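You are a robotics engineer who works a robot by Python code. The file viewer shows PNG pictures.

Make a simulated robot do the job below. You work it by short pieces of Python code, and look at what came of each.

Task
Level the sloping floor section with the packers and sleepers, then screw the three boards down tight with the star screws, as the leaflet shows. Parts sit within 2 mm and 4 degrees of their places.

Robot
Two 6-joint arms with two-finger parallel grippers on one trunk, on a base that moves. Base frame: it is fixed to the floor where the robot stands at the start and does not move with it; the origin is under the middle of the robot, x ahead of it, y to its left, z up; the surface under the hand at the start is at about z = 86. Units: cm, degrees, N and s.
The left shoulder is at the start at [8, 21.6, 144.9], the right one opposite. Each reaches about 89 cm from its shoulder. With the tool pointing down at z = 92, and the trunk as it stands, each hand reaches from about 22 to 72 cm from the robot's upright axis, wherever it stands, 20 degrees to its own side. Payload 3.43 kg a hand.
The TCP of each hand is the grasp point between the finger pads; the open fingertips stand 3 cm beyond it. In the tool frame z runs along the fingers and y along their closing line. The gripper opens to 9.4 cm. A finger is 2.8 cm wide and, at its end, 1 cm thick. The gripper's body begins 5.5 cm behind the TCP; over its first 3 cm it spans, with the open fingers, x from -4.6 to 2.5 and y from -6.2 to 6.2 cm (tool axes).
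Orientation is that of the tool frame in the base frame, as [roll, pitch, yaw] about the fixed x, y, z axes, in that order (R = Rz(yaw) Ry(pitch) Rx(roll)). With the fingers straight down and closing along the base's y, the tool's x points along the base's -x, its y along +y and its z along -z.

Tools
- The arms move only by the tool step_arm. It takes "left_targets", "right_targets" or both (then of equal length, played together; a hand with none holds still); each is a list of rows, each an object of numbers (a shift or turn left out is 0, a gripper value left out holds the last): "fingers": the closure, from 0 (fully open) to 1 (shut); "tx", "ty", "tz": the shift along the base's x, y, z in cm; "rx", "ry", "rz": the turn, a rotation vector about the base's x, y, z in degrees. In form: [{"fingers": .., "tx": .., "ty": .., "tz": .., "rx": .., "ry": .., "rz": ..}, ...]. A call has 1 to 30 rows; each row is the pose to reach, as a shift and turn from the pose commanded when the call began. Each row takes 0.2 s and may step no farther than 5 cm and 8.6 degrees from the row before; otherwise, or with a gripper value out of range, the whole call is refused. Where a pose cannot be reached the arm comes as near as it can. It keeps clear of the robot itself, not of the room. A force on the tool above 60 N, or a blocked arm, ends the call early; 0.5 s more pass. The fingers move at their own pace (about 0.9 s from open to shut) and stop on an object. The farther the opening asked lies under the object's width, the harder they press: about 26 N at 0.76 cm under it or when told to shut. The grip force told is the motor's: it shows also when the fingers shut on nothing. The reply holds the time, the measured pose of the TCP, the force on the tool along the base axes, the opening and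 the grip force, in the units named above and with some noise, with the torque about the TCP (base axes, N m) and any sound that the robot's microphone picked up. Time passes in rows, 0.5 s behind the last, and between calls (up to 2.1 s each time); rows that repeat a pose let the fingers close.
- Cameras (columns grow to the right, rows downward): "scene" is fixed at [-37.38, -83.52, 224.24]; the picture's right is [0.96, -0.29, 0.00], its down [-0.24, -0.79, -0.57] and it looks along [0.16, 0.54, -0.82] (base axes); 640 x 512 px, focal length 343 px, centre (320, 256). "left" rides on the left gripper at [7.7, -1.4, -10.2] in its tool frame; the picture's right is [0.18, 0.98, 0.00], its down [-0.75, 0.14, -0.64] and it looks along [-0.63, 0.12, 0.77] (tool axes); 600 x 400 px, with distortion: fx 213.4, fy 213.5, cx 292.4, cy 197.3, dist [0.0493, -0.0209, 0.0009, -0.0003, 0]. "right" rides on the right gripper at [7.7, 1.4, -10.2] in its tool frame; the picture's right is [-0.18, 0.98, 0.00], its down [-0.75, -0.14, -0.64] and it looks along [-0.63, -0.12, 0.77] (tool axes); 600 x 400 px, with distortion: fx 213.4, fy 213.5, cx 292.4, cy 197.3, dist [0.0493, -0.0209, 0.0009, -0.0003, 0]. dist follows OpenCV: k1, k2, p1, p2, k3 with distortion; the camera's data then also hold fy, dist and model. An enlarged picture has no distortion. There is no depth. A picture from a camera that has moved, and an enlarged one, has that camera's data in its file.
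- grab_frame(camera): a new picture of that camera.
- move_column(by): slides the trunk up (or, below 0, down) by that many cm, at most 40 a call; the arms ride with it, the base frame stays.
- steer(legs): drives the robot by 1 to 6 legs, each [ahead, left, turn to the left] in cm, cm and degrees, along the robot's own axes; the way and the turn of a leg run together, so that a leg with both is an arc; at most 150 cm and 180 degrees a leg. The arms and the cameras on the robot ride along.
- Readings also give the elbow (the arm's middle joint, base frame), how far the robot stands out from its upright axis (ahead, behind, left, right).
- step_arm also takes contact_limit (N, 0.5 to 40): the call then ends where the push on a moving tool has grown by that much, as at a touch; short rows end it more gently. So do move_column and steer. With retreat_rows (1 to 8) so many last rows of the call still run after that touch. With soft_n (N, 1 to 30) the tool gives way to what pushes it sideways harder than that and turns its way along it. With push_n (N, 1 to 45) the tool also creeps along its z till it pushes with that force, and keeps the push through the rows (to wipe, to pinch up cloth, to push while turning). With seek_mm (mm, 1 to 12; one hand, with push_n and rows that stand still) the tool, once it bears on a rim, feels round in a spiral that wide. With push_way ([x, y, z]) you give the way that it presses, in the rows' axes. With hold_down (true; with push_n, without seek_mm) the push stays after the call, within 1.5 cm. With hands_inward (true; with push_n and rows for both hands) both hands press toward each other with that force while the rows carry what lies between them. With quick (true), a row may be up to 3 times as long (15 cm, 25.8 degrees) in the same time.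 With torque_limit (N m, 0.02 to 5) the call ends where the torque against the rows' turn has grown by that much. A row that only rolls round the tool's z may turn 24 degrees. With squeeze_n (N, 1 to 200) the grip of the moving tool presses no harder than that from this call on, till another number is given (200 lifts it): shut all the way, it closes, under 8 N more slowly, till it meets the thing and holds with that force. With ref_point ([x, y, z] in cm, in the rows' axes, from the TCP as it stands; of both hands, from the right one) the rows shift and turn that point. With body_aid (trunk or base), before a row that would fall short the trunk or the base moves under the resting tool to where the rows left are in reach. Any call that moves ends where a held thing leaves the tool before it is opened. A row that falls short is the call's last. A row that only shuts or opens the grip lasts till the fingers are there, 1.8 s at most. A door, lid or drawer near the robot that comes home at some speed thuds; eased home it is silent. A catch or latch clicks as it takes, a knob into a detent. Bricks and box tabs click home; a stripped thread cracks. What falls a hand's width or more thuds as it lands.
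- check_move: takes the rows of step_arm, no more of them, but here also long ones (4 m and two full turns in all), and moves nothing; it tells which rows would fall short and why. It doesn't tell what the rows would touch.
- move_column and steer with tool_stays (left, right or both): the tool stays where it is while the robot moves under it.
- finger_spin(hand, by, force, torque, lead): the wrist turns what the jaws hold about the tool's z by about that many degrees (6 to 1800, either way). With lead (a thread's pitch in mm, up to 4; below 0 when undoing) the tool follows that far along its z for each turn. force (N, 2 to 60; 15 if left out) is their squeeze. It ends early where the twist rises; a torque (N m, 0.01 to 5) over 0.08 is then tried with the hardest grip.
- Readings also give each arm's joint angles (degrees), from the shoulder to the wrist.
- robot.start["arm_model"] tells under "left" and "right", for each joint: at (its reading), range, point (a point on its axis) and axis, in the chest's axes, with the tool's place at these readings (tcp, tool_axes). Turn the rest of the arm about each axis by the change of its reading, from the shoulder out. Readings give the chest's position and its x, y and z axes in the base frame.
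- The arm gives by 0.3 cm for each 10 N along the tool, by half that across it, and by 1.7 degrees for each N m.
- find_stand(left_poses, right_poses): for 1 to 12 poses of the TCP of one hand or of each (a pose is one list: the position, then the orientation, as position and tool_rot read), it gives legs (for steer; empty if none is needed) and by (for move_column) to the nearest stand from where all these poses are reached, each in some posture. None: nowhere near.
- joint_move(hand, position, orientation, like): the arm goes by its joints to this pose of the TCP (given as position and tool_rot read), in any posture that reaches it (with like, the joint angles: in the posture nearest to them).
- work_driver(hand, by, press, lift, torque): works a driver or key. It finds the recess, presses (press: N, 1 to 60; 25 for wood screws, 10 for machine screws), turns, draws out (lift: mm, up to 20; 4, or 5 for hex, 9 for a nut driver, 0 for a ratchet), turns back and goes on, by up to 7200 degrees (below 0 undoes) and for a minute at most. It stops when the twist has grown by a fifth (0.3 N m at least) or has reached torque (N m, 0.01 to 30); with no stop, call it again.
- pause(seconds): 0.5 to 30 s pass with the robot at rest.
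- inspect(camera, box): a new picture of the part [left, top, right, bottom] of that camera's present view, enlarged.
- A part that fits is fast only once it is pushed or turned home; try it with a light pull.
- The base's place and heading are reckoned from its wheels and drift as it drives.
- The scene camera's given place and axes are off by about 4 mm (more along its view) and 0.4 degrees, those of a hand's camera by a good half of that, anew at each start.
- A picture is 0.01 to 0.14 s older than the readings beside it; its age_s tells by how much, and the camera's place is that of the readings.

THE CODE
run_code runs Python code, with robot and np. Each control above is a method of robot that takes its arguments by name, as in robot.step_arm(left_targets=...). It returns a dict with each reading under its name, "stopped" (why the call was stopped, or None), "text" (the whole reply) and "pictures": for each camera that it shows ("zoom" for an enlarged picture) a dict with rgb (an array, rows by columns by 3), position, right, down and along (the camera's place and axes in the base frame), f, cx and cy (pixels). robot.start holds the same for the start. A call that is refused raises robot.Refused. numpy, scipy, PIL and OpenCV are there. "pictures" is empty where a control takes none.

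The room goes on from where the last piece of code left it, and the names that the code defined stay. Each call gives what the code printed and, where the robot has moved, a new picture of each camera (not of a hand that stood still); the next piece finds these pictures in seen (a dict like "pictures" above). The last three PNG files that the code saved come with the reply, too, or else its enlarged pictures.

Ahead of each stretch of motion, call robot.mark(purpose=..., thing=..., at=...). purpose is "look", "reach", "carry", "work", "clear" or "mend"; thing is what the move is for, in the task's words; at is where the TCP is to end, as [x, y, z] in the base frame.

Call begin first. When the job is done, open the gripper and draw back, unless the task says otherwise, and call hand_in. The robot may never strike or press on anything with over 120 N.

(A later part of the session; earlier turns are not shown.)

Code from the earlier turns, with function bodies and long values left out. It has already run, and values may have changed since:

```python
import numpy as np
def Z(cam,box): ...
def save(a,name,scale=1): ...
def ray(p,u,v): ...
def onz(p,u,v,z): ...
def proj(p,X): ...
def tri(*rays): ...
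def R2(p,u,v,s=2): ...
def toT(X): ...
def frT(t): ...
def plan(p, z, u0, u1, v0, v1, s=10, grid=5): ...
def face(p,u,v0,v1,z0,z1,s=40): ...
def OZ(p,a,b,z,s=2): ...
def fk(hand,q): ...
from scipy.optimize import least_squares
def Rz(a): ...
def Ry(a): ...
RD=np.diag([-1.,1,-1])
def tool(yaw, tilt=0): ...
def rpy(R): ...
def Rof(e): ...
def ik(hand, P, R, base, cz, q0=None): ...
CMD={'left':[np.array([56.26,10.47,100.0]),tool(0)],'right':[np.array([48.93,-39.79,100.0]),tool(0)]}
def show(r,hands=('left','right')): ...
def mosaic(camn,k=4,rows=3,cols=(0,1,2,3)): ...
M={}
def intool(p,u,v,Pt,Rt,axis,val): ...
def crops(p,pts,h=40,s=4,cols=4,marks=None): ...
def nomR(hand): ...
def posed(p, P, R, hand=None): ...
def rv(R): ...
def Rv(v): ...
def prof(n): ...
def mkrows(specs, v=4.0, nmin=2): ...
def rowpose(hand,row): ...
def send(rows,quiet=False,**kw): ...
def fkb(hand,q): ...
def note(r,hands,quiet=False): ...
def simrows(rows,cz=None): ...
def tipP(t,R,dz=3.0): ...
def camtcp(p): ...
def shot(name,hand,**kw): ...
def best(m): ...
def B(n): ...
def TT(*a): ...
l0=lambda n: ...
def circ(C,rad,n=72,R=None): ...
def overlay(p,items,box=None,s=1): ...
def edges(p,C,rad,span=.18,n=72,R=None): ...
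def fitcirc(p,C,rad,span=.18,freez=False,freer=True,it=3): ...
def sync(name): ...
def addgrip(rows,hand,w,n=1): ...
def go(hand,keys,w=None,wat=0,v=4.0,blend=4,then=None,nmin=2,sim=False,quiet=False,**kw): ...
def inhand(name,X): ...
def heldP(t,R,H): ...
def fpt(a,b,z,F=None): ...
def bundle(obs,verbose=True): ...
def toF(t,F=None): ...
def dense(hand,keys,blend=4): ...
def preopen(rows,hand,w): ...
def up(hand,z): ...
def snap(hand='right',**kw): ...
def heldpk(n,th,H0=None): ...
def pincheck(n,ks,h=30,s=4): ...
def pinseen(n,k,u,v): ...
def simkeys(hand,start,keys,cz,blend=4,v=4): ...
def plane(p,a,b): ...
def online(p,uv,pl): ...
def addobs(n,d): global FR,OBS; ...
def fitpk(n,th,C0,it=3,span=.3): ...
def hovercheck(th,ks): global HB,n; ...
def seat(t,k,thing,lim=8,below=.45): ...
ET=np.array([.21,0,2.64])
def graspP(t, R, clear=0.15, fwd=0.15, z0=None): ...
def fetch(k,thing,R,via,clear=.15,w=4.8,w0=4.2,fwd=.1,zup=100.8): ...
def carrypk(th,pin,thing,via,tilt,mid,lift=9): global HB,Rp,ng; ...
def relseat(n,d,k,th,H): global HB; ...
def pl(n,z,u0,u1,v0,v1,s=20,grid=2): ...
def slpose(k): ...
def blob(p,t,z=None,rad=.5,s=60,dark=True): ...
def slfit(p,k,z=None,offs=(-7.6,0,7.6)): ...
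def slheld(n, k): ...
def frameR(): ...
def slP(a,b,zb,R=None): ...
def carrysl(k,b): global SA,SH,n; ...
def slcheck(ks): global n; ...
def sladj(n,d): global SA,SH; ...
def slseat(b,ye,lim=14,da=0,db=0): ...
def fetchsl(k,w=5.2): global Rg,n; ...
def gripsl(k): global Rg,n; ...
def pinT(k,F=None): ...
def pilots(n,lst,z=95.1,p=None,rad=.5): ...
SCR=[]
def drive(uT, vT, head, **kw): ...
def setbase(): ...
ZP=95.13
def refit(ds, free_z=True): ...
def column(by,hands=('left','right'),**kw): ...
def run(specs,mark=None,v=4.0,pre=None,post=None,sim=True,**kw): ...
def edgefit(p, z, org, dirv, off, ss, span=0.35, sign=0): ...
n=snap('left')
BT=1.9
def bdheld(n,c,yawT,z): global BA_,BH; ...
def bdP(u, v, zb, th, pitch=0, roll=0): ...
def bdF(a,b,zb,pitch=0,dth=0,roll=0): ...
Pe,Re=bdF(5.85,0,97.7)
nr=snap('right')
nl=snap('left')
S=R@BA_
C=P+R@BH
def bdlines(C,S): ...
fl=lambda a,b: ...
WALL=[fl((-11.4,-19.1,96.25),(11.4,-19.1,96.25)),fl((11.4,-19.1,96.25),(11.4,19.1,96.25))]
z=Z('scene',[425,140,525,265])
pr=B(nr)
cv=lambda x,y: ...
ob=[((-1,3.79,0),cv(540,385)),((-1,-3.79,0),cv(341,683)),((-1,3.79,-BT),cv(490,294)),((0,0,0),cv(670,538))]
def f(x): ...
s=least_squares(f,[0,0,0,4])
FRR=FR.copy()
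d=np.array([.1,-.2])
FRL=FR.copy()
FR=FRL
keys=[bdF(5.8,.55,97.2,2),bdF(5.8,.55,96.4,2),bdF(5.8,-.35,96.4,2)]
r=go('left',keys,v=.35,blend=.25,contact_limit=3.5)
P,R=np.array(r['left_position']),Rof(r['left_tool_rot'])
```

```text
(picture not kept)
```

```python
def laydown(a_off=0,db=.16):
    global n
    n=snap('left');P,R=best(M[n]);c=toF(toT(P+R@BH));print('now',c)
    keys=[bdF(c[0]+a_off,c[1]+db,96.3,1.7),bdF(c[0]+a_off,c[1]+db,95.7,0),bdF(c[0]+a_off,c[1]+db,94.85,0)]
    r=go('left',keys,v=.45,blend=.25,contact_limit=8)
    P,R=np.array(r['left_position']),Rof(r['left_tool_rot']);print('centre',toF(toT(P+R@BH)));save(np.zeros((8,8,3)),'a.png');return r
r=laydown(.08)
```

```text
L57 pic-cmd [ 0.13 -0.03  0.  ] [ 0.03 -0.12  0.03]
now [ 5.75  0.01 98.35]
CMD reset left
left cmdT [65.82 22.49 97.98] meas-cmd [0. 0. 0.] [0. 0. 0.] fk-cmd [-0.   -0.07  0.12] [ 0.04  0.01 -0.05] 
   F [0.4, 0.0, -1.4] M [0.05, 0.01, 0.0] w 7.51 gf 26.3 q [-35.5, 28.1, 0.0, 64.1, -13.6, -98.5, 114.8]
t 218.7 stopped stopped in row 7 (left hand): the force on the tool changed by as much as was asked; the commanded pose now lies on the row's line, as far along as the tool got chest [19.97, 15.3, 150.48] ["stopped in row 7 (left hand): the force on the tool changed by as much as was asked; the commanded pose now lies on the row's line, as far along as the tool got"]
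centre [ 5.89  0.18 96.93]
at 219 s; pictures: scene, left, a.png
```

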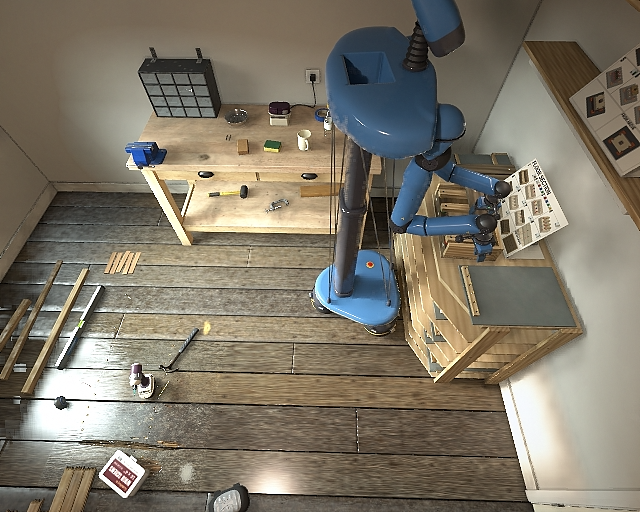

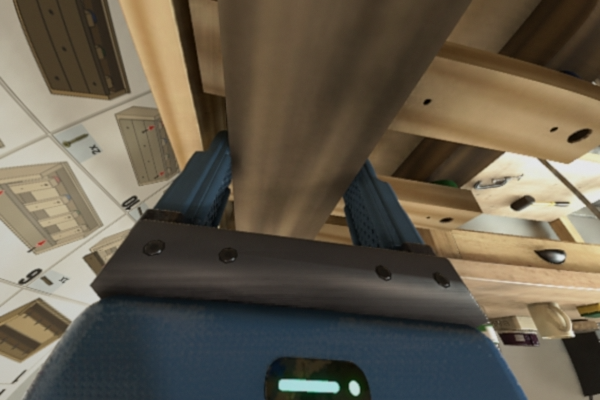

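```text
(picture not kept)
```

```python
def pushhome(a_goal,a_now,lim=6,rise=1.25,roll=7):
    global n
    n=snap('left');P,R=best(M[n]);A=frameR()[:,0];Bv=frameR()[:,1]
    tipm=P+R@ET;Rr=Rv(-roll*Bv)@R
    k=lambda da,dz,Rk:(tipm+da*A+[0,0,dz]-Rk@ET,Rk)
    print('near/far tip z',[(k(0,rise,Rr)[0]+Rr@np.array([1.57,y,2.64]))[2].round(2) for y in (4.6,-4.6)],'y.A',Rr[:,1]@A)
    d=a_goal-a_now+.3+.45
    keys=[k(0,rise*.6,Rv(-roll*.4*Bv)@R),k(0,rise,Rr),k(d,rise,Rr)]
    rows=mkrows({'left':dict(keys=keys,blend=.25)},v=.6);preopen(rows,'left',8.2);rows['left_targets'].insert(1,dict(tx=0))
    robot.mark(purpose='work',thing='board',at=keys[-1][0].tolist())
    r=send(rows,contact_limit=lim);P2,R2=np.array(r['left_position']),Rof(r['left_tool_rot'])
    print('near finger inner at',toF(toT(P2+R2@np.array([.21,4.1,2.64]))));save(np.zeros((8,8,3)),'a.png');return r
r=pushhome(7.6,5.87)
```

```text
L58 pic-cmd [ 0.19 -0.05 -0.03] [-0.05 -0.06  0.04]
near/far tip z [np.float64(95.75), np.float64(96.91)] y.A -0.9921191243928151
CMD reset left
left cmdT [67.59 22.29 99.16] meas-cmd [0. 0. 0.] [0. 0. 0.] fk-cmd [-0.09  0.05  0.14] [0.19 0.01 0.03] 
   F [-3.4, 1.4, 0.1] M [0.07, 0.11, -0.04] w 8.24 gf 1.5 q [-36.0, 27.0, 0.0, 67.7, -16.9, -95.4, 116.3]
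t 223.0 stopped stopped in row 16 (left hand): the force on the tool changed by as much as was asked; the commanded pose now lies on the row's line, as far along as the tool got chest [19.93, 15.33, 150.49] ["stopped in row 16 (left hand): the force on the tool changed by as much as was asked; the commanded pose now lies on the row's line, as far along as the tool got"]
near finger inner at [ 3.96  0.32 96.07]
at 223 s; pictures: scene, left, a.png
```

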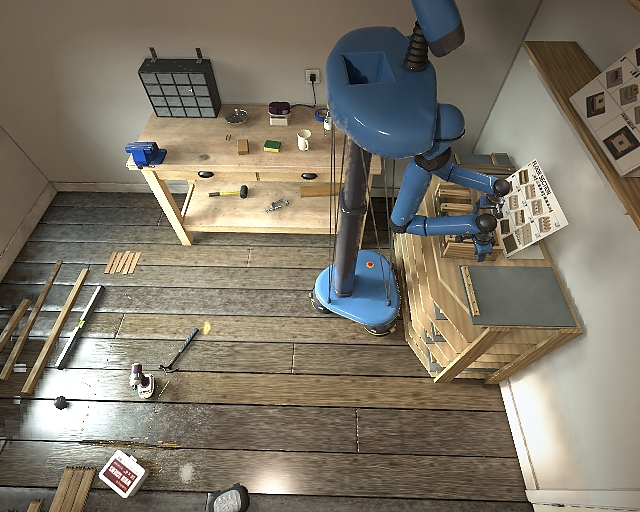

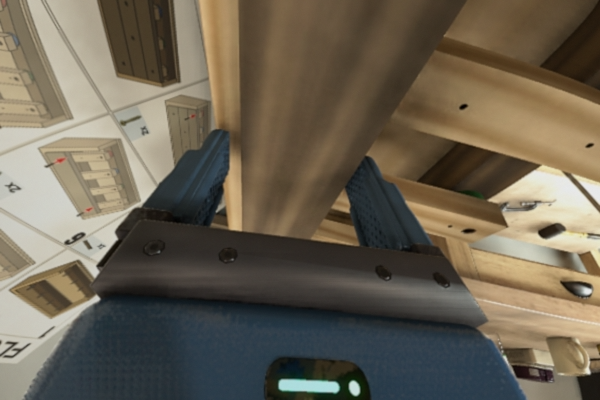

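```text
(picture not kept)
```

```python
nl=snap('left');nr=snap('right');FR=FRR.copy()
dR=pilots(nr,[(0,-15),(0,-5),(-7.6,-15)],ZP);x=refit([(B(nr),dR)])
ZT=ZP+BT
save(plan(B(nr),ZT,60,75,0,22,40,1),'b.png')
SCRn=[s+[.02,-.3,0] for s in SCR]
p=B(nr);q=proj(p,[frT(s) for s in SCRn]);save(crops(p,list(q),h=30,s=3,cols=6),'c.png')
```

```text
L59 pic-cmd [0.07 0.17 0.09] [ 0.13 -0.09  0.18]
R60 pic-cmd [ 0.01  0.13 -0.04] [-0.04 -0.02 -0.07]
0 -15 [ -0.07 -15.02  95.13] dia 0.34
0 -5 [-0.06 -4.98 95.13] dia 0.33
-7.6 -15 [ -7.67 -15.03  95.13] dia 0.34
refit [59.71 23.09 -3.48  0.02] res [-0.2  0.4 -0.3 -0.6  0.4  0.1]
at 223 s; pictures: b.png, c.png
```

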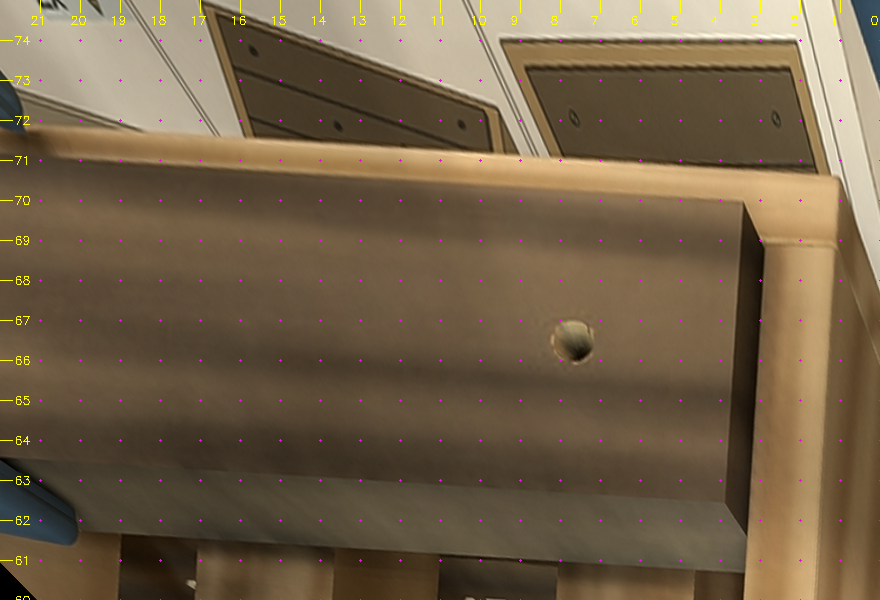

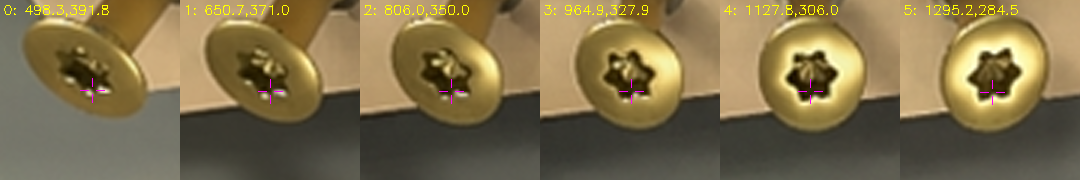

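```python
FR=np.r_[x[:3],FR[3:]];FRR=FR.copy()
for i in range(6):
    C,rad,e=fitcirc(p,frT(SCRn[i]+[-.13,0,0]),.5,span=.12);SCRn[i]=toT(C);print(SCRn[i],rad,e)
Rs=tool(-18,0);Ps=frT(SCRn[5])+[0,0,-.85]-Rs@ET
P,R=CMD['left'];A=frameR()[:,0]
keysL=[(P-.25*A+[0,0,1],R,.5),(P-.5*A+[0,0,5],R,.7),(frT([52,44,105.5]),tool(15,15)),(frT([43,53,105]),tool(-22,18))]
r=run({'left':dict(keys=keysL,blend=[.5,2.5,6]),'right':dict(keys=[(Ps+[0,0,7],Rs),(Ps+[0,0,2.6],Rs)],w=2.2,blend=3)},('reach','star screw',Ps))
```

```text
[ 55.41 -26.96  90.48] 0.46864975090269123 0.009537083724021221
[ 55.42 -22.53  90.49] 0.4680304216607059 0.008713779456554485
[ 55.45 -18.1   90.47] 0.4631136826715882 0.009903451410502005
[ 55.45 -13.65  90.49] 0.45868185018517776 0.00950087290464311
[55.45 -9.22 90.52] 0.4562253105302046 0.008816699251576906
[55.4  -4.78 90.58] 0.47828107099829004 0.006082432313245151
left 18 rows; margin 7.5 err 0.00 minJ4 69 elbow z 114 end q [ 26. -24.   0. 136.  11. -97. -33.] elbowT [ 10.62  37.03 115.93]
right 18 rows; margin 8.6 err 0.00 minJ4 105 elbow z 114 end q [ 15.  -7.   0. 105.   0. -99.  -9.] elbowT [ 24.05   0.15 114.18]
Traceback (most recent call last):
  File "code116", line 8, in <module>
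    r=run({'left':dict(keys=keysL,blend=[.5,2.5,6]),'right':dict(keys=[(Ps+[0,0,7],Rs),(Ps+[0,0,2.6],Rs)],w=2.2,blend=3)},('reach','star screw',Ps))
  File "code105", line 12, in run
    ck=robot.check_move(**rows)['text'];assert 'every row' in ck,ck
                                               ^^^^^^^^^^^^^^^^^
AssertionError: left hand would fall short: row 17, 18 (row 17: the arm would meet the robot's body; short by 0.9 cm and 2.0 degrees; the last pose is in reach with the trunk moved by -5.0 cm; with body_aid the robot looks for a place from which the rows are in reach)
at 223 s; pictures: scene
```

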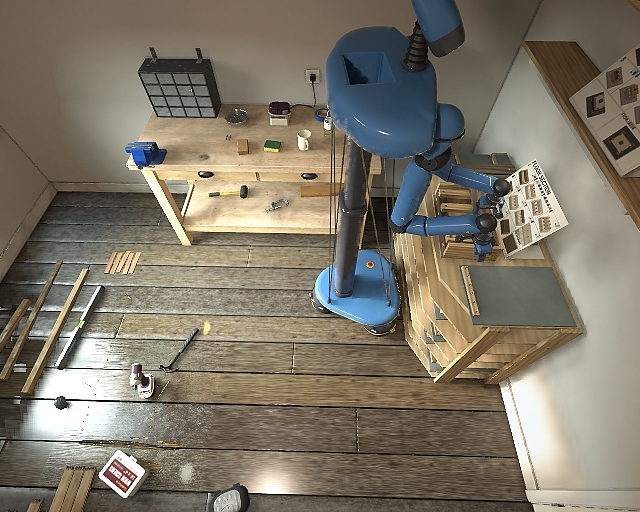

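```python
def headfit(n,t,freez=False,p=None):
    p=p or B(n);C,rad,e=fitcirc(p,frT(t),.5,span=.2,freer=False);C,rad,e=fitcirc(p,C,.5,span=.08,freez=freez);return C,rad,e
n=snap('right');its=[]
for i in (3,4,5):
    C,rad,e=headfit(n,SCRn[i]);print(toT(C),'r %.3f'%rad,e);SCRn[i]=toT(C);its.append(circ(C,rad,20))
save(overlay(B(n),its,[600,350,1450,800],1.4),'a.png')
```

```text
R61 pic-cmd [ 0.03  0.13 -0.03] [-0.04 -0.01 -0.07]
[ 55.45 -13.65  90.49] r 0.459 0.010181027414676386
[55.45 -9.21 90.52] r 0.457 0.007279014913656151
[55.4  -4.78 90.58] r 0.478 0.006214360525884283
at 223 s; pictures: a.png
```

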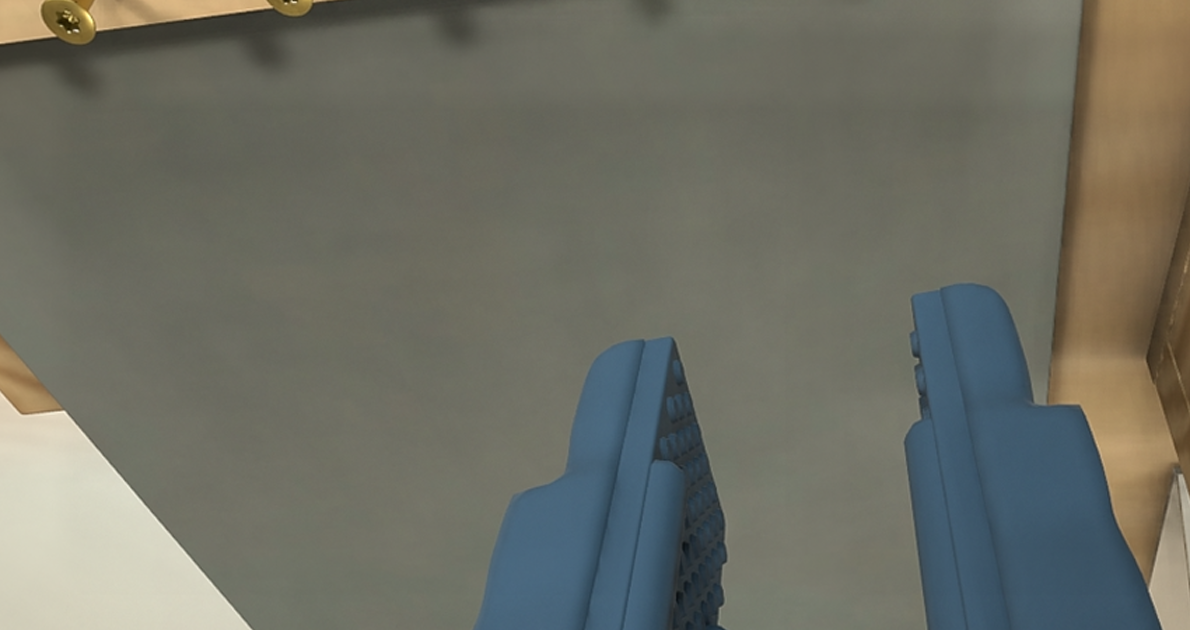

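```python
Ps=frT(SCRn[5])+[0,0,-.85]-Rs@ET
keysL=[(P-.25*A+[0,0,1],R,.5),(P-.5*A+[0,0,5],R,.7),(frT([56,42,105]),tool(15,14)),(frT([49.5,52,104.5]),tool(-24,14))]
r=run({'left':dict(keys=keysL,blend=[.5,2.5,6]),'right':dict(keys=[(Ps+[0,0,7],Rs),(Ps+[0,0,2.6],Rs)],w=2.2,blend=3)},('reach','star screw',Ps))
```

```text
left 18 rows; margin 8.6 err 0.00 minJ4 69 elbow z 114 end q [  15.  -12.    0.  127.    7. -102.  -25.] elbowT [ 16.27  41.5  114.4 ]
right 18 rows; margin 8.6 err 0.00 minJ4 105 elbow z 114 end q [ 15.  -7.   0. 105.   0. -99.  -9.] elbowT [ 24.05   0.15 114.18]
left cmdT [ 49.5  52.  104.5] meas-cmd [ 0.02  0.16 -0.22] [-0.7   0.09 -0.17] fk-cmd [ 0.09 -0.01  0.04] [-0.64 -0.01 -0.18] 
   F [0.5, -0.3, 0.2] M [0.02, -0.01, 0.01] w 8.2 gf 0.0 q [15.9, -12.1, 0.0, 127.0, 7.3, -102.4, -25.5]
right cmdT [55.61 -4.78 94.97] meas-cmd [-0.02 -0.02  0.  ] [-0.13 -0.06  0.1 ] fk-cmd [-0.06 -0.09  0.03] [-0.23 -0.01  0.01] 
   F [-0.7, -1.3, -0.3] M [0.01, 0.01, -0.03] w 2.24 gf 0.0 q [14.8, -6.6, 0.0, 105.6, -0.2, -98.9, -9.0]
t 227.1 stopped None chest [19.94, 15.33, 150.49] []
at 227 s; pictures: scene, right, left, a.png
```

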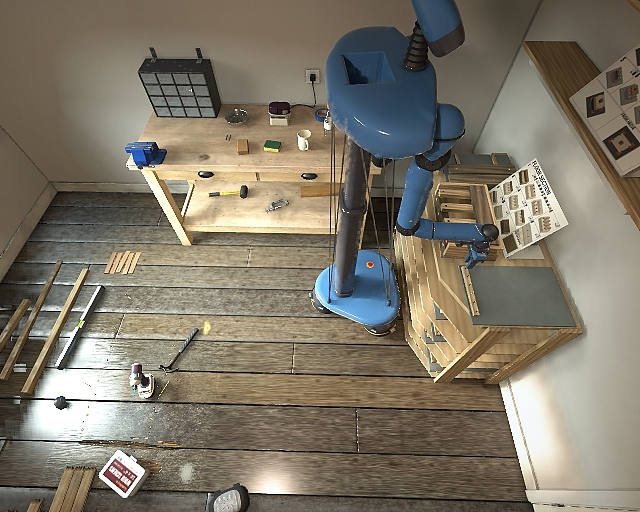

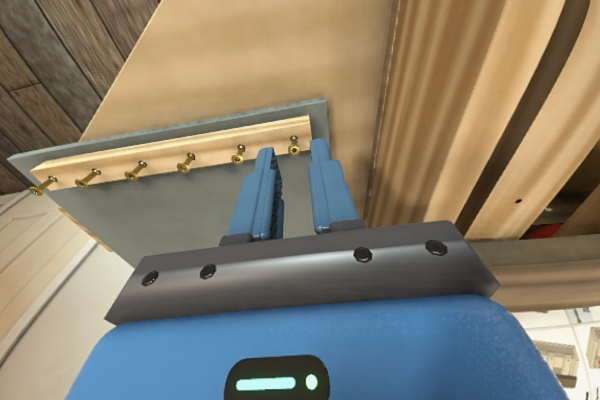

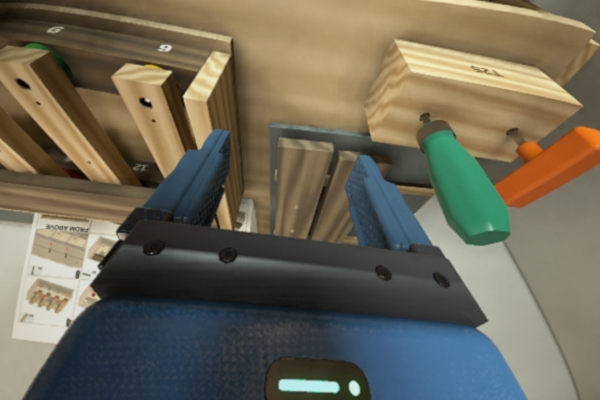

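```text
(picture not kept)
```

```python
RH=.47
def headfit(n,t,freez=False,p=None):
    p=p or B(n);C,rad,e=fitcirc(p,frT(t),RH,span=.2,freer=False);C,rad,e=fitcirc(p,C,RH,span=.08,freez=freez);return C,rad,e
n=snap('right');its=[]
for i in (3,4,5):
    C,rad,e=headfit(n,SCRn[i]);q0=proj(B('R60'),frT(SCRn[i]))[0];print(toT(C),'r %.3f'%rad,e,TT((n,*proj(B(n),C)[0]),('R60',*q0)));its.append(circ(C,rad,20))
    if i==5: C5=C
save(overlay(B(n),its,[650,450,1400,800],1.6),'a.png')
nl=snap('left');save(M[nl]['rgb'][100:1000,1400:2400],'b.png')
```

```text
R62 pic-cmd [-0.13 -0.05 -0.17] [-0.33 -0.02 -0.04]
[ 55.48 -13.83  90.49] r 0.471 0.004854353417654141 (array([ 55.28, -13.56,  90.88]), array([0., 0.]))
[55.49 -9.36 90.52] r 0.462 0.006195667626221478 (array([55.25, -9.19, 90.96]), array([0.01, 0.01]))
[55.45 -4.88 90.58] r 0.475 0.002648930080412274 (array([55.2 , -4.84, 91.04]), array([0.01, 0.01]))
L63 pic-cmd [ 0.09  0.17 -0.08] [-0.68  0.05 -0.03]
at 227 s; pictures: a.png, b.png
```

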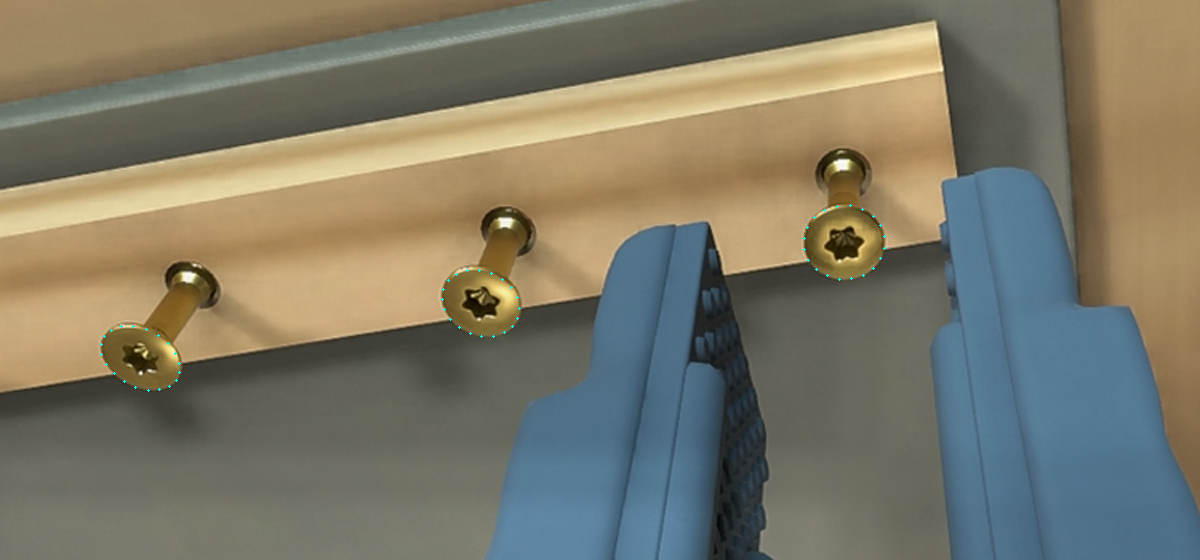

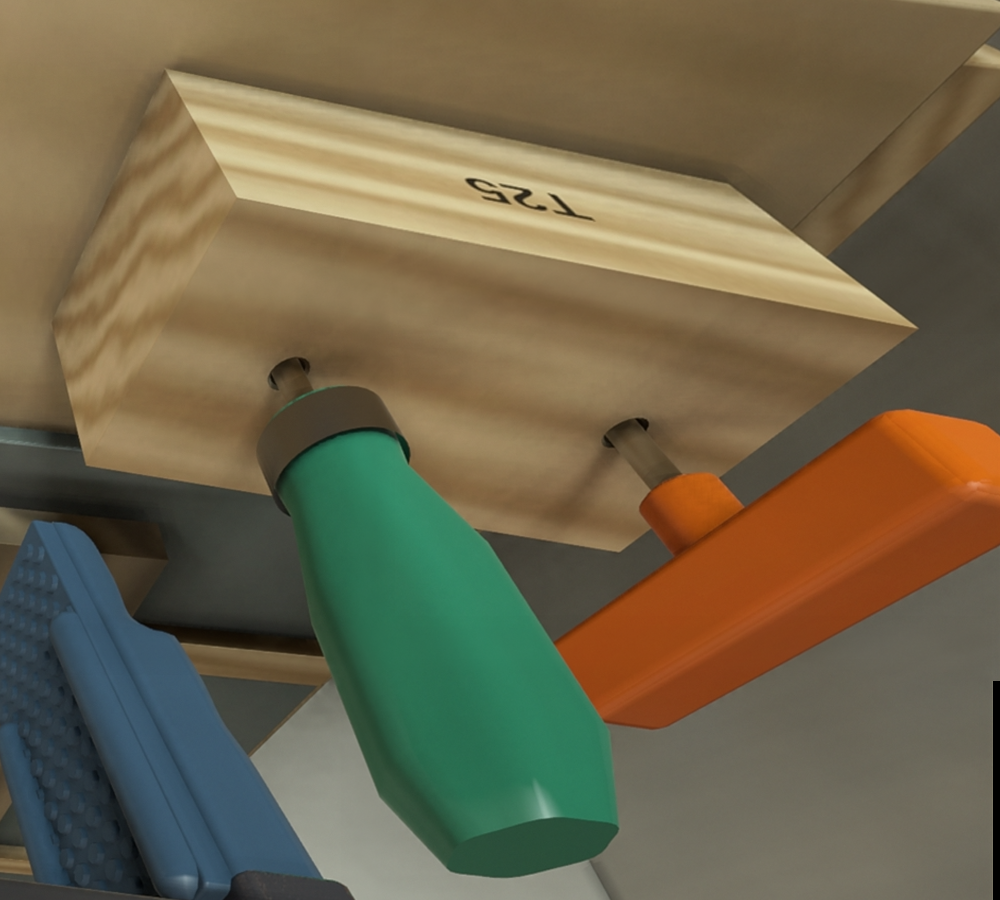

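```python
R=CMD['right'][1];Ps=np.r_[C5[:2],90.55-.85]-R@ET
r=go('right',[(Ps,R)],v=1.2,then=0);save(np.zeros((8,8,3)),'a.png')
```

```text
right cmdT [55.66 -4.87 92.34] meas-cmd [ 0.18  0.1  -0.05] [ 0.1  -0.04  0.08] fk-cmd [ 0.12 -0.03  0.09] [-0.    0.02  0.  ] 
   F [-0.3, 0.8, -1.1] M [-0.01, -0.01, 0.01] w 0.78 gf 25.4 q [14.7, -6.3, 0.0, 100.7, -0.2, -94.3, -8.9]
t 228.9 stopped None chest [19.94, 15.33, 150.49] []
at 229 s; pictures: scene, right, a.png
```

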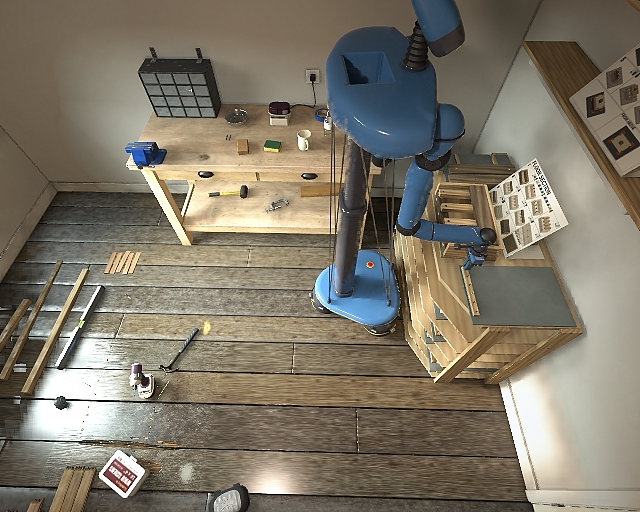

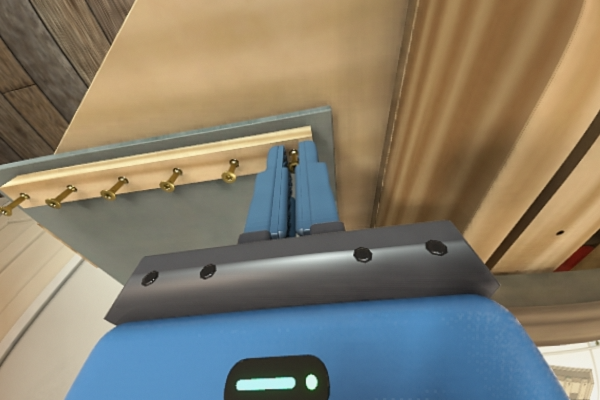

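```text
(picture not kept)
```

```python
n=snap('right',cols=(1,2));save(M[n]['rgb'][480:820,1020:1360],'a.png',2.5)
```

```text
R64 pic-cmd [0.05 0.15 0.04] [-0.06  0.01 -0.04]
at 229 s; pictures: a.png
```

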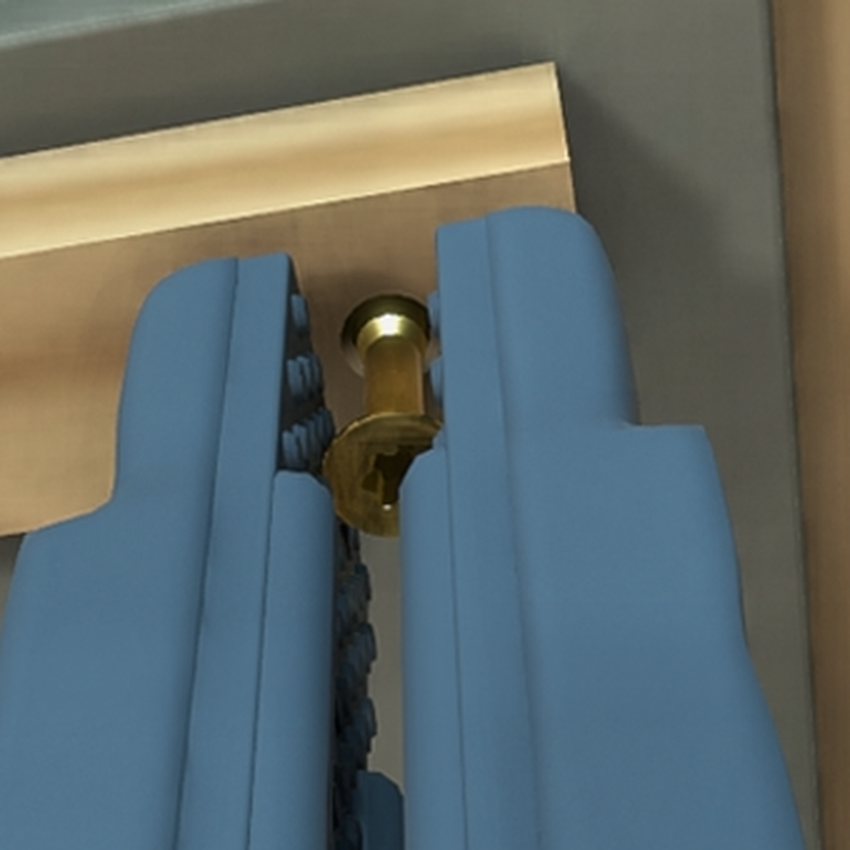

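```python
def scrheld(n,zhead=90.55):
    global HH
    P,R=best(M[n]);C=P+R@np.array([.3,0,0]);C[2]=zhead
    HH=R.T@(C-P);return HH
def scrcarry(a,b,yaw=None):
    P,R=CMD['right'];Re=tool(FR[2]-18 if yaw is None else yaw,0)@tool(0,0).T@Rz(-rpy(R@RD)[2])@R;t=fpt(a,b,0)
    Pe=frT([t[0],t[1],ZT+4.4])-Re@HH;Rm=Rv(-8*Re[:,1])@Re;tt=toT(P)
    keys=[(P+[0,0,3],R,.35),(P+[0,0,10.5],Rv(-4*R[:,1])@R,.9),(frT([max(tt[0],t[0]-6),0 if t[1]>12 else -2,104.2]),Rm)]+([(frT([t[0]-1,t[1]-6,104]),Rm)] if t[1]>15 else [])+[(Pe,Re)]
    return run({'right':dict(keys=keys,blend=[1,3,4,3][:len(keys)-1])},('carry','star screw',Pe))
P,R=best(M[n]);Cq=onz(B(n),1020+386/2.5,480+473/2.5,90.55);HH=R.T@(Cq-P);print(HH)
r=scrcarry(7.6,15)
```

```text
[ 0.24 -0.05  1.83]
right 18 rows; margin 6.7 err 0.00 minJ4 55 elbow z 114 end q [-35.  39.   0.  55.  -0. -95.  44.] elbowT [ 44.15  16.93 124.99]
right cmdT [ 68.45  37.64 103.26] meas-cmd [-0.1   0.11 -0.13] [ 0.28 -0.12 -0.12] fk-cmd [-0.07  0.01 -0.04] [ 0.25 -0.09 -0.08] 
   F [0.5, 0.3, -1.1] M [0.01, -0.03, -0.03] w 0.78 gf 26.2 q [-34.7, 39.2, 0.0, 55.4, 0.0, -94.5, 44.1]
t 233.0 stopped None chest [19.91, 15.33, 150.49] []
at 233 s; pictures: scene, right, a.png
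```

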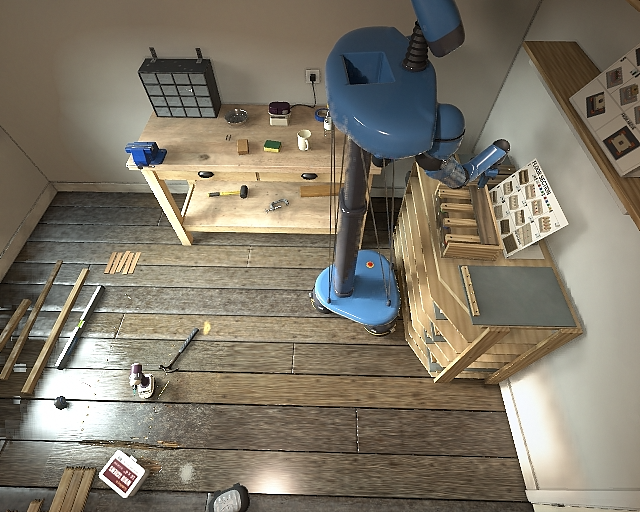

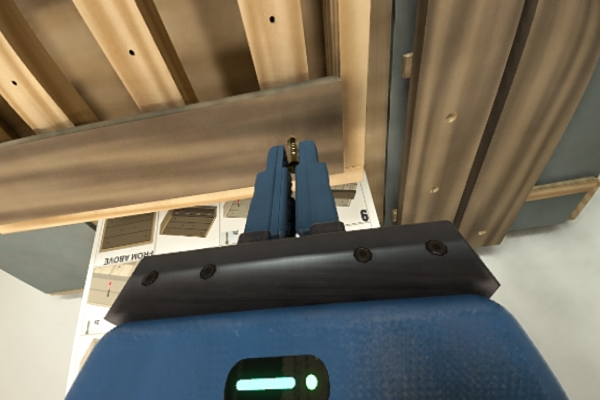

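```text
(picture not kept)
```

```python
n=snap('right');nl=snap('left');P,R=best(M[n]);hd=P+R@HH
axis=np.array([hd-[0,0,d] for d in np.arange(0,3.6,.5)]);hole=circ(frT(fpt(7.6,15,ZT)),.5,20)
print('head',toF(toT(hd)))
q=proj(B(nl),hd-[0,0,3])[0];print(q)
save(np.hstack([overlay(B(n),[axis,hole],[1050,440,1310,740],3),overlay(B(nl),[axis,hole],[q[0]-100,q[1]-150,q[0]+100,q[1]+150],3)]),'a.png')
```

```text
R65 pic-cmd [-0.04  0.14 -0.26] [ 0.26 -0.1  -0.23]
L66 pic-cmd [ 0.01  0.06 -0.03] [0.02 0.01 0.2 ]
head [  7.51  15.05 101.31]
[738.95 898.37]
at 233 s; pictures: a.png
```

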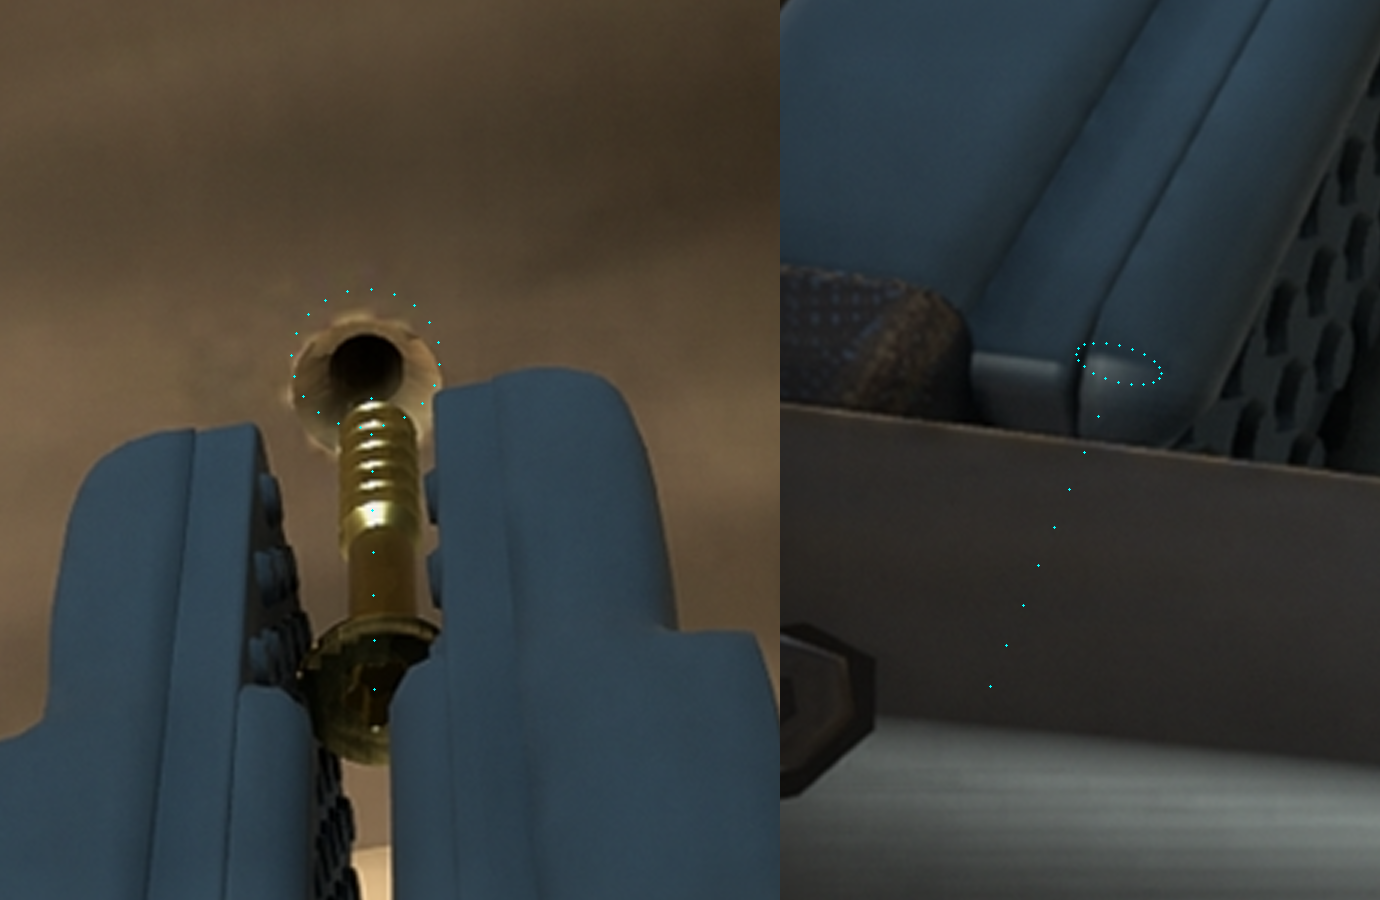

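```python
dR=pilots(n,[(0,15),(0,5),(0,-5)],ZP);x=refit([(B(n),dR)])
hT=toT(onz(B(n),1050+367/3,440+383/3,ZT+x[3]));print('hole',hT,toF(hT,np.r_[x[:3],FR[3:]]))
def scrinsert(hT,dy=.03,lim=4,deep=1.05):
    P,R=CMD['right'];H=HH+[0,dy,0]
    k=lambda z:(frT([hT[0],hT[1],z])-R@H,R)
    r=go('right',[k(ZT+3.9),k(ZT+deep)],v=.35,blend=.2,contact_limit=lim,quiet=True)
    print('F',r['right_ft_force'],'w',r['right_grip_width'],'head over board %.2f'%((np.array(r['right_position'])+R@HH)[2]-ZT));save(np.zeros((8,8,3)),'a.png');return r
r=scrinsert(hT)
```

```text
0 15 [ 0.19 15.03 95.13] dia 0.34
0 5 [ 0.18  5.04 95.13] dia 0.34
0 -5 [ 0.16 -4.93 95.13] dia 0.34
refit [59.88 23.11 -3.57 -0.03] res [-0.1 -0.1  0.4 -0.1 -0.2  0.2]
hole [68.4  37.57 97.  ] [ 7.6  14.97 97.  ]
t 235.6 stopped None chest [19.93, 15.32, 150.49] []
F [-0.9, -0.3, 0.7] w 0.78 head over board 1.16
at 236 s; pictures: scene, right, a.png
```

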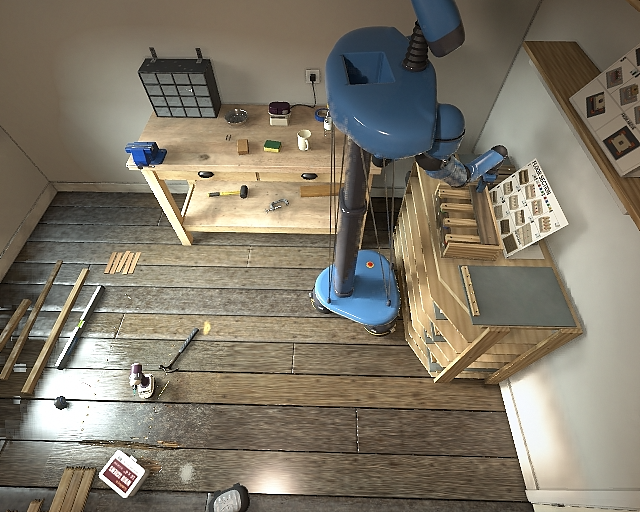

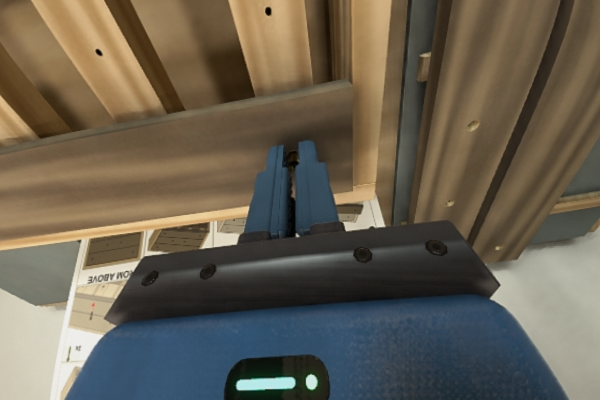

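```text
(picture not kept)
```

```python
n=snap('right',cols=(1,2));P,R=best(M[n]);hd=P+R@HH;print(toF(toT(hd)),hd[2]-ZT)
save(overlay(B(n),[circ(hd,RH,16),circ(frT(hT),.5,20)],[1050,500,1310,760],3),'a.png')
```

```text
R67 pic-cmd [-0.13  0.02 -0.  ] [-0.02  0.11 -0.15]
[ 7.83 14.9  98.2 ] 1.1688755747784825
at 236 s; pictures: a.png
```

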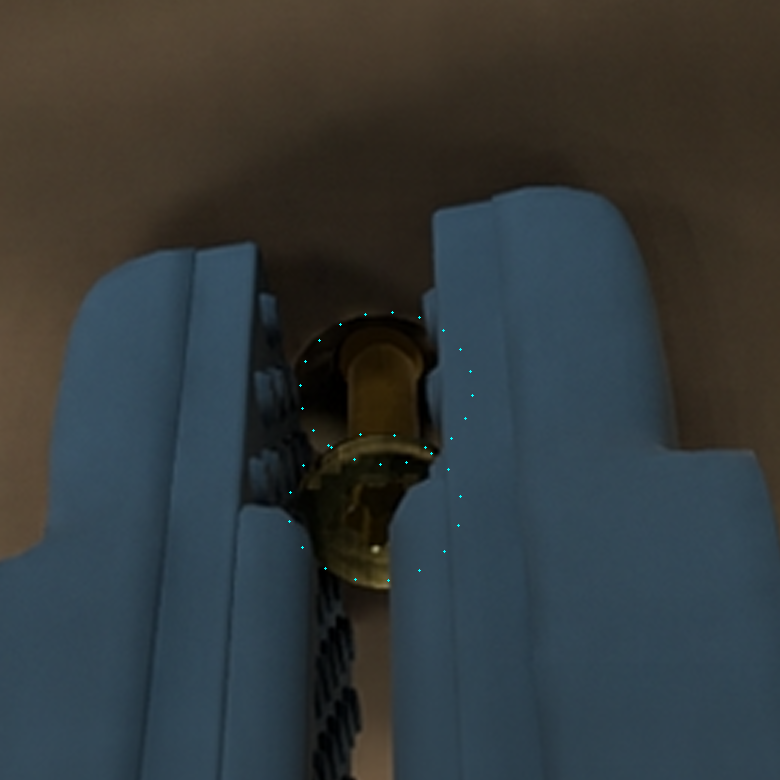

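```python
def scrfetch(i):
    P,R=CMD['right'];tt=toT(P);Ps=frT(np.r_[SCRn[i][:2],90.55-.85])-Rs@ET;Rm=Rv(-8*R[:,1])@R
    keys=[(P+[0,0,3.2],R,.5)]+([(frT([tt[0]-3,10,103.5]),Rm)] if tt[1]>15 else [])+[(frT([57,-3,102.5]),Rm),(Ps+[0,0,6.5],Rs),(Ps+[0,0,2.6],Rs,.6)]
    return run({'right':dict(keys=keys,blend=[1.2]+[5]*(len(keys)-3)+[2.5])},('reach','star screw',Ps),pre=('right',2.2))
def scrgrip(i):
    global n
    n=snap('right',cols=(0,1,2));C,rad,e=headfit(n,np.r_[SCRn[i][:2],90.55]);print(toT(C),SCRn[i],'r %.3f'%rad,e)
    save(overlay(B(n),[circ(C,rad,20)],[1000,480,1360,720],1.2),'a.png')
    assert abs(rad-RH)<.03 and e<.012
    for j in range(i): SCRn[j]=SCRn[j]+(toT(C)-SCRn[i])*[.7,.7,0]
    R=CMD['right'][1];Ps=np.r_[C[:2],90.55-.85]-R@ET-[.05,0,0]
    r=go('right',[(Ps,R)],v=1.2,then=0);return r
r=scrfetch(4)
```

```text
right 19 rows; margin 9.8 err 0.00 minJ4 47 elbow z 114 end q [ 22.  -5.   0. 104.   0. -99. -17.] elbowT [ 25.04  -0.09 114.18]
right cmdT [55.66 -9.21 94.94] meas-cmd [ 0.04 -0.02 -0.06] [-0.   0.  -0.1] fk-cmd [ 0.03 -0.08  0.  ] [ 0.07 -0.07 -0.04] 
   F [-0.9, 0.0, 0.3] M [0.01, 0.0, 0.03] w 2.22 gf 0.1 q [22.6, -4.8, 0.0, 103.7, 0.1, -98.9, -16.7]
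t 240.2 stopped None chest [19.93, 15.34, 150.49] []
at 240 s; pictures: scene, right, a.png
```

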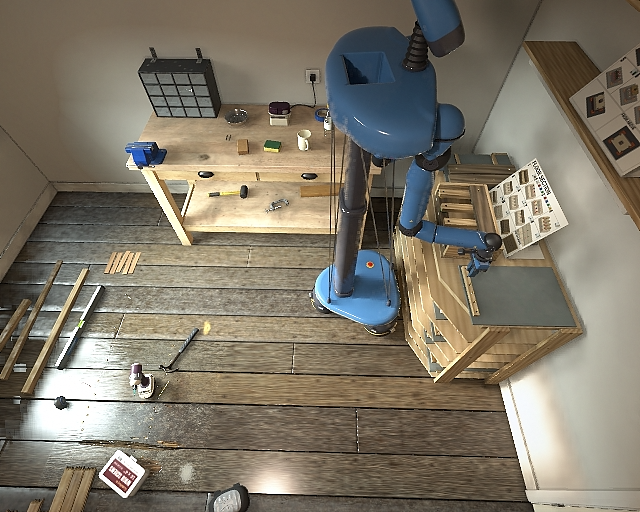

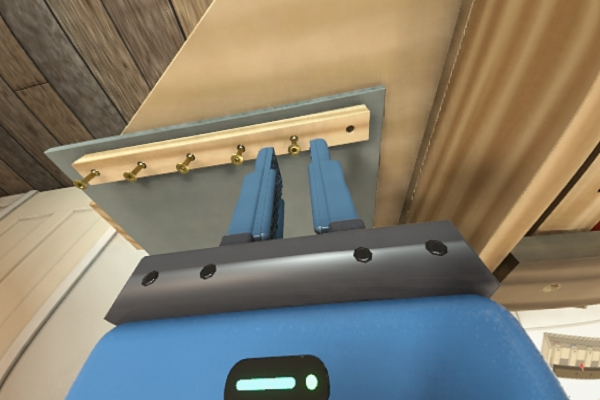

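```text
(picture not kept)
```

```python
r=scrgrip(4)
```

```text
R68 pic-cmd [-0.06  0.03 -0.15] [ 0.03  0.13 -0.22]
[55.54 -9.25 90.55] [55.45 -9.21 90.52] r 0.477 0.004073799010557414
right cmdT [55.7  -9.26 92.34] meas-cmd [-0.02  0.14 -0.15] [-0.04  0.    0.  ] fk-cmd [-0.02 -0.07  0.09] [ 0.03 -0.07 -0.05] 
   F [0.4, -0.6, -0.2] M [0.01, 0.0, 0.04] w 0.81 gf 26.2 q [22.7, -4.8, 0.0, 99.2, 0.1, -94.4, -16.7]
t 242.0 stopped None chest [19.94, 15.33, 150.49] []
at 242 s; pictures: scene, right, a.png
```

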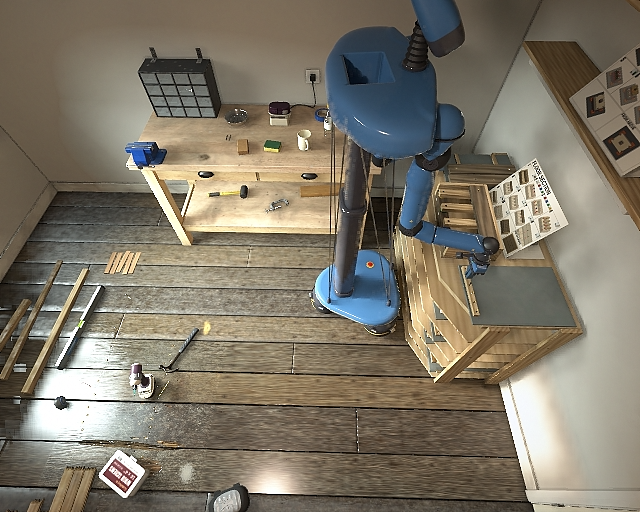

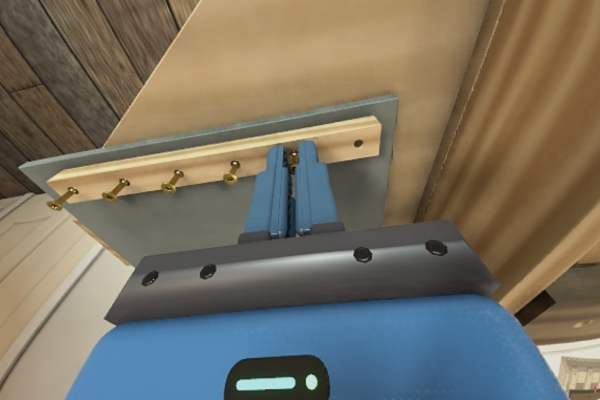

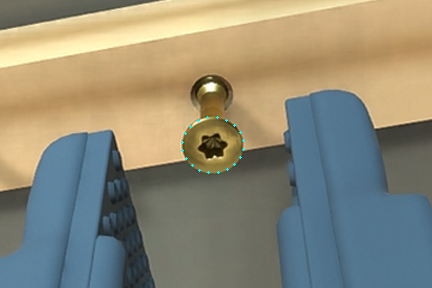

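```python
def scrtake(t,a,b):
    global n,HH
    n=snap('right',cols=(1,2));P,R=best(M[n]);HH=R.T@(frT([t[0],t[1],90.55])-P);HH[1]=-.02;print('HH',HH)
    return scrcarry(a,b)
def scrlook(a,b,pl):
    global n,xf
    n=snap('right');P,R=best(M[n]);hd=P+R@HH;d=pilots(n,pl,ZP);xf=refit([(B(n),d)]) if d else np.r_[FR[:3],0];F=np.r_[xf[:3],FR[3:]]
    axis=np.array([hd-[0,0,d] for d in np.arange(0,3.6,.5)]);hT=fpt(a,b,ZT+xf[3],F);print('head',toF(toT(hd),F))
    save(overlay(B(n),[axis,circ(frT(hT),.5,20),circ(hd,RH,12)],[1080,480,1280,720],3),'a.png');return hT
r=scrtake((55.54,-9.25),7.6,-15)
```

```text
R69 pic-cmd [ 0.01  0.23 -0.12] [ 0.08 -0.01 -0.04]
HH [ 0.13 -0.02  1.77]
right 12 rows; margin 4.6 err 0.00 minJ4 98 elbow z 114 end q [  -4.   13.    0.   98.    0. -110.   14.] elbowT [ 35.94   2.14 116.09]
right cmdT [ 66.52   7.67 103.2 ] meas-cmd [0.06 0.1  0.06] [-0.14  0.39  0.28] fk-cmd [0.06 0.01 0.22] [-0.23  0.25  0.25] 
   F [0.9, 0.2, 0.0] M [0.0, 0.02, 0.01] w 0.81 gf 26.2 q [-4.5, 13.1, 0.0, 97.6, -0.2, -110.9, 13.5]
t 244.8 stopped None chest [19.93, 15.34, 150.49] []
at 245 s; pictures: scene, right, a.png
```

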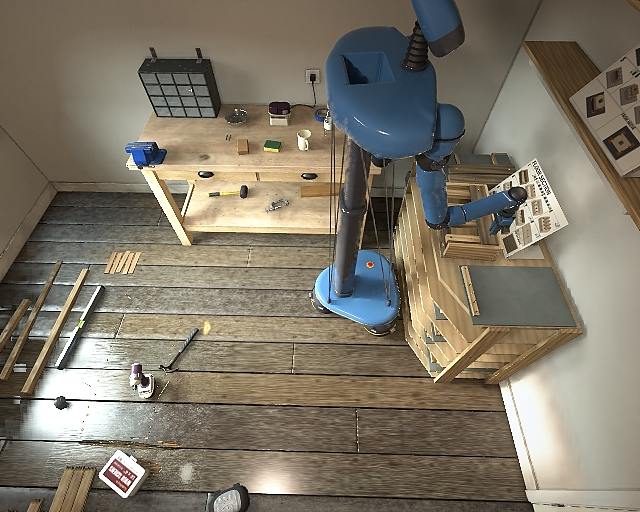

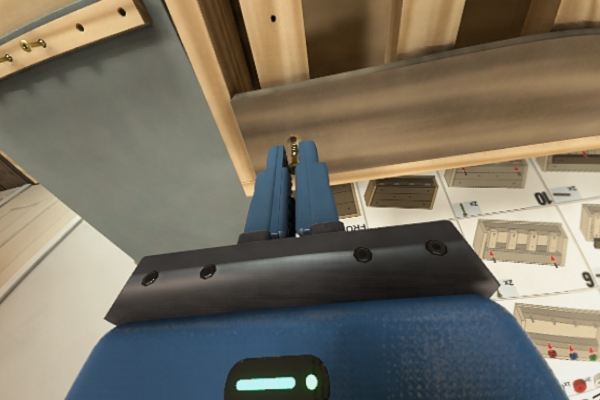

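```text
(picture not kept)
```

```python
hT=scrlook(7.6,-15,[(0,-15),(0,-5),(0,5)])
```

```text
R70 pic-cmd [0.06 0.27 0.13] [-0.17  0.22  0.17]
0 -15 [  0.13 -14.95  95.13] dia 0.34
0 -5 not seen
0 5 not seen
refit [59.84 23.13 -3.48 -0.  ] res [0. 0.]
head [  7.49 -14.94 101.59]
at 245 s; pictures: a.png
```

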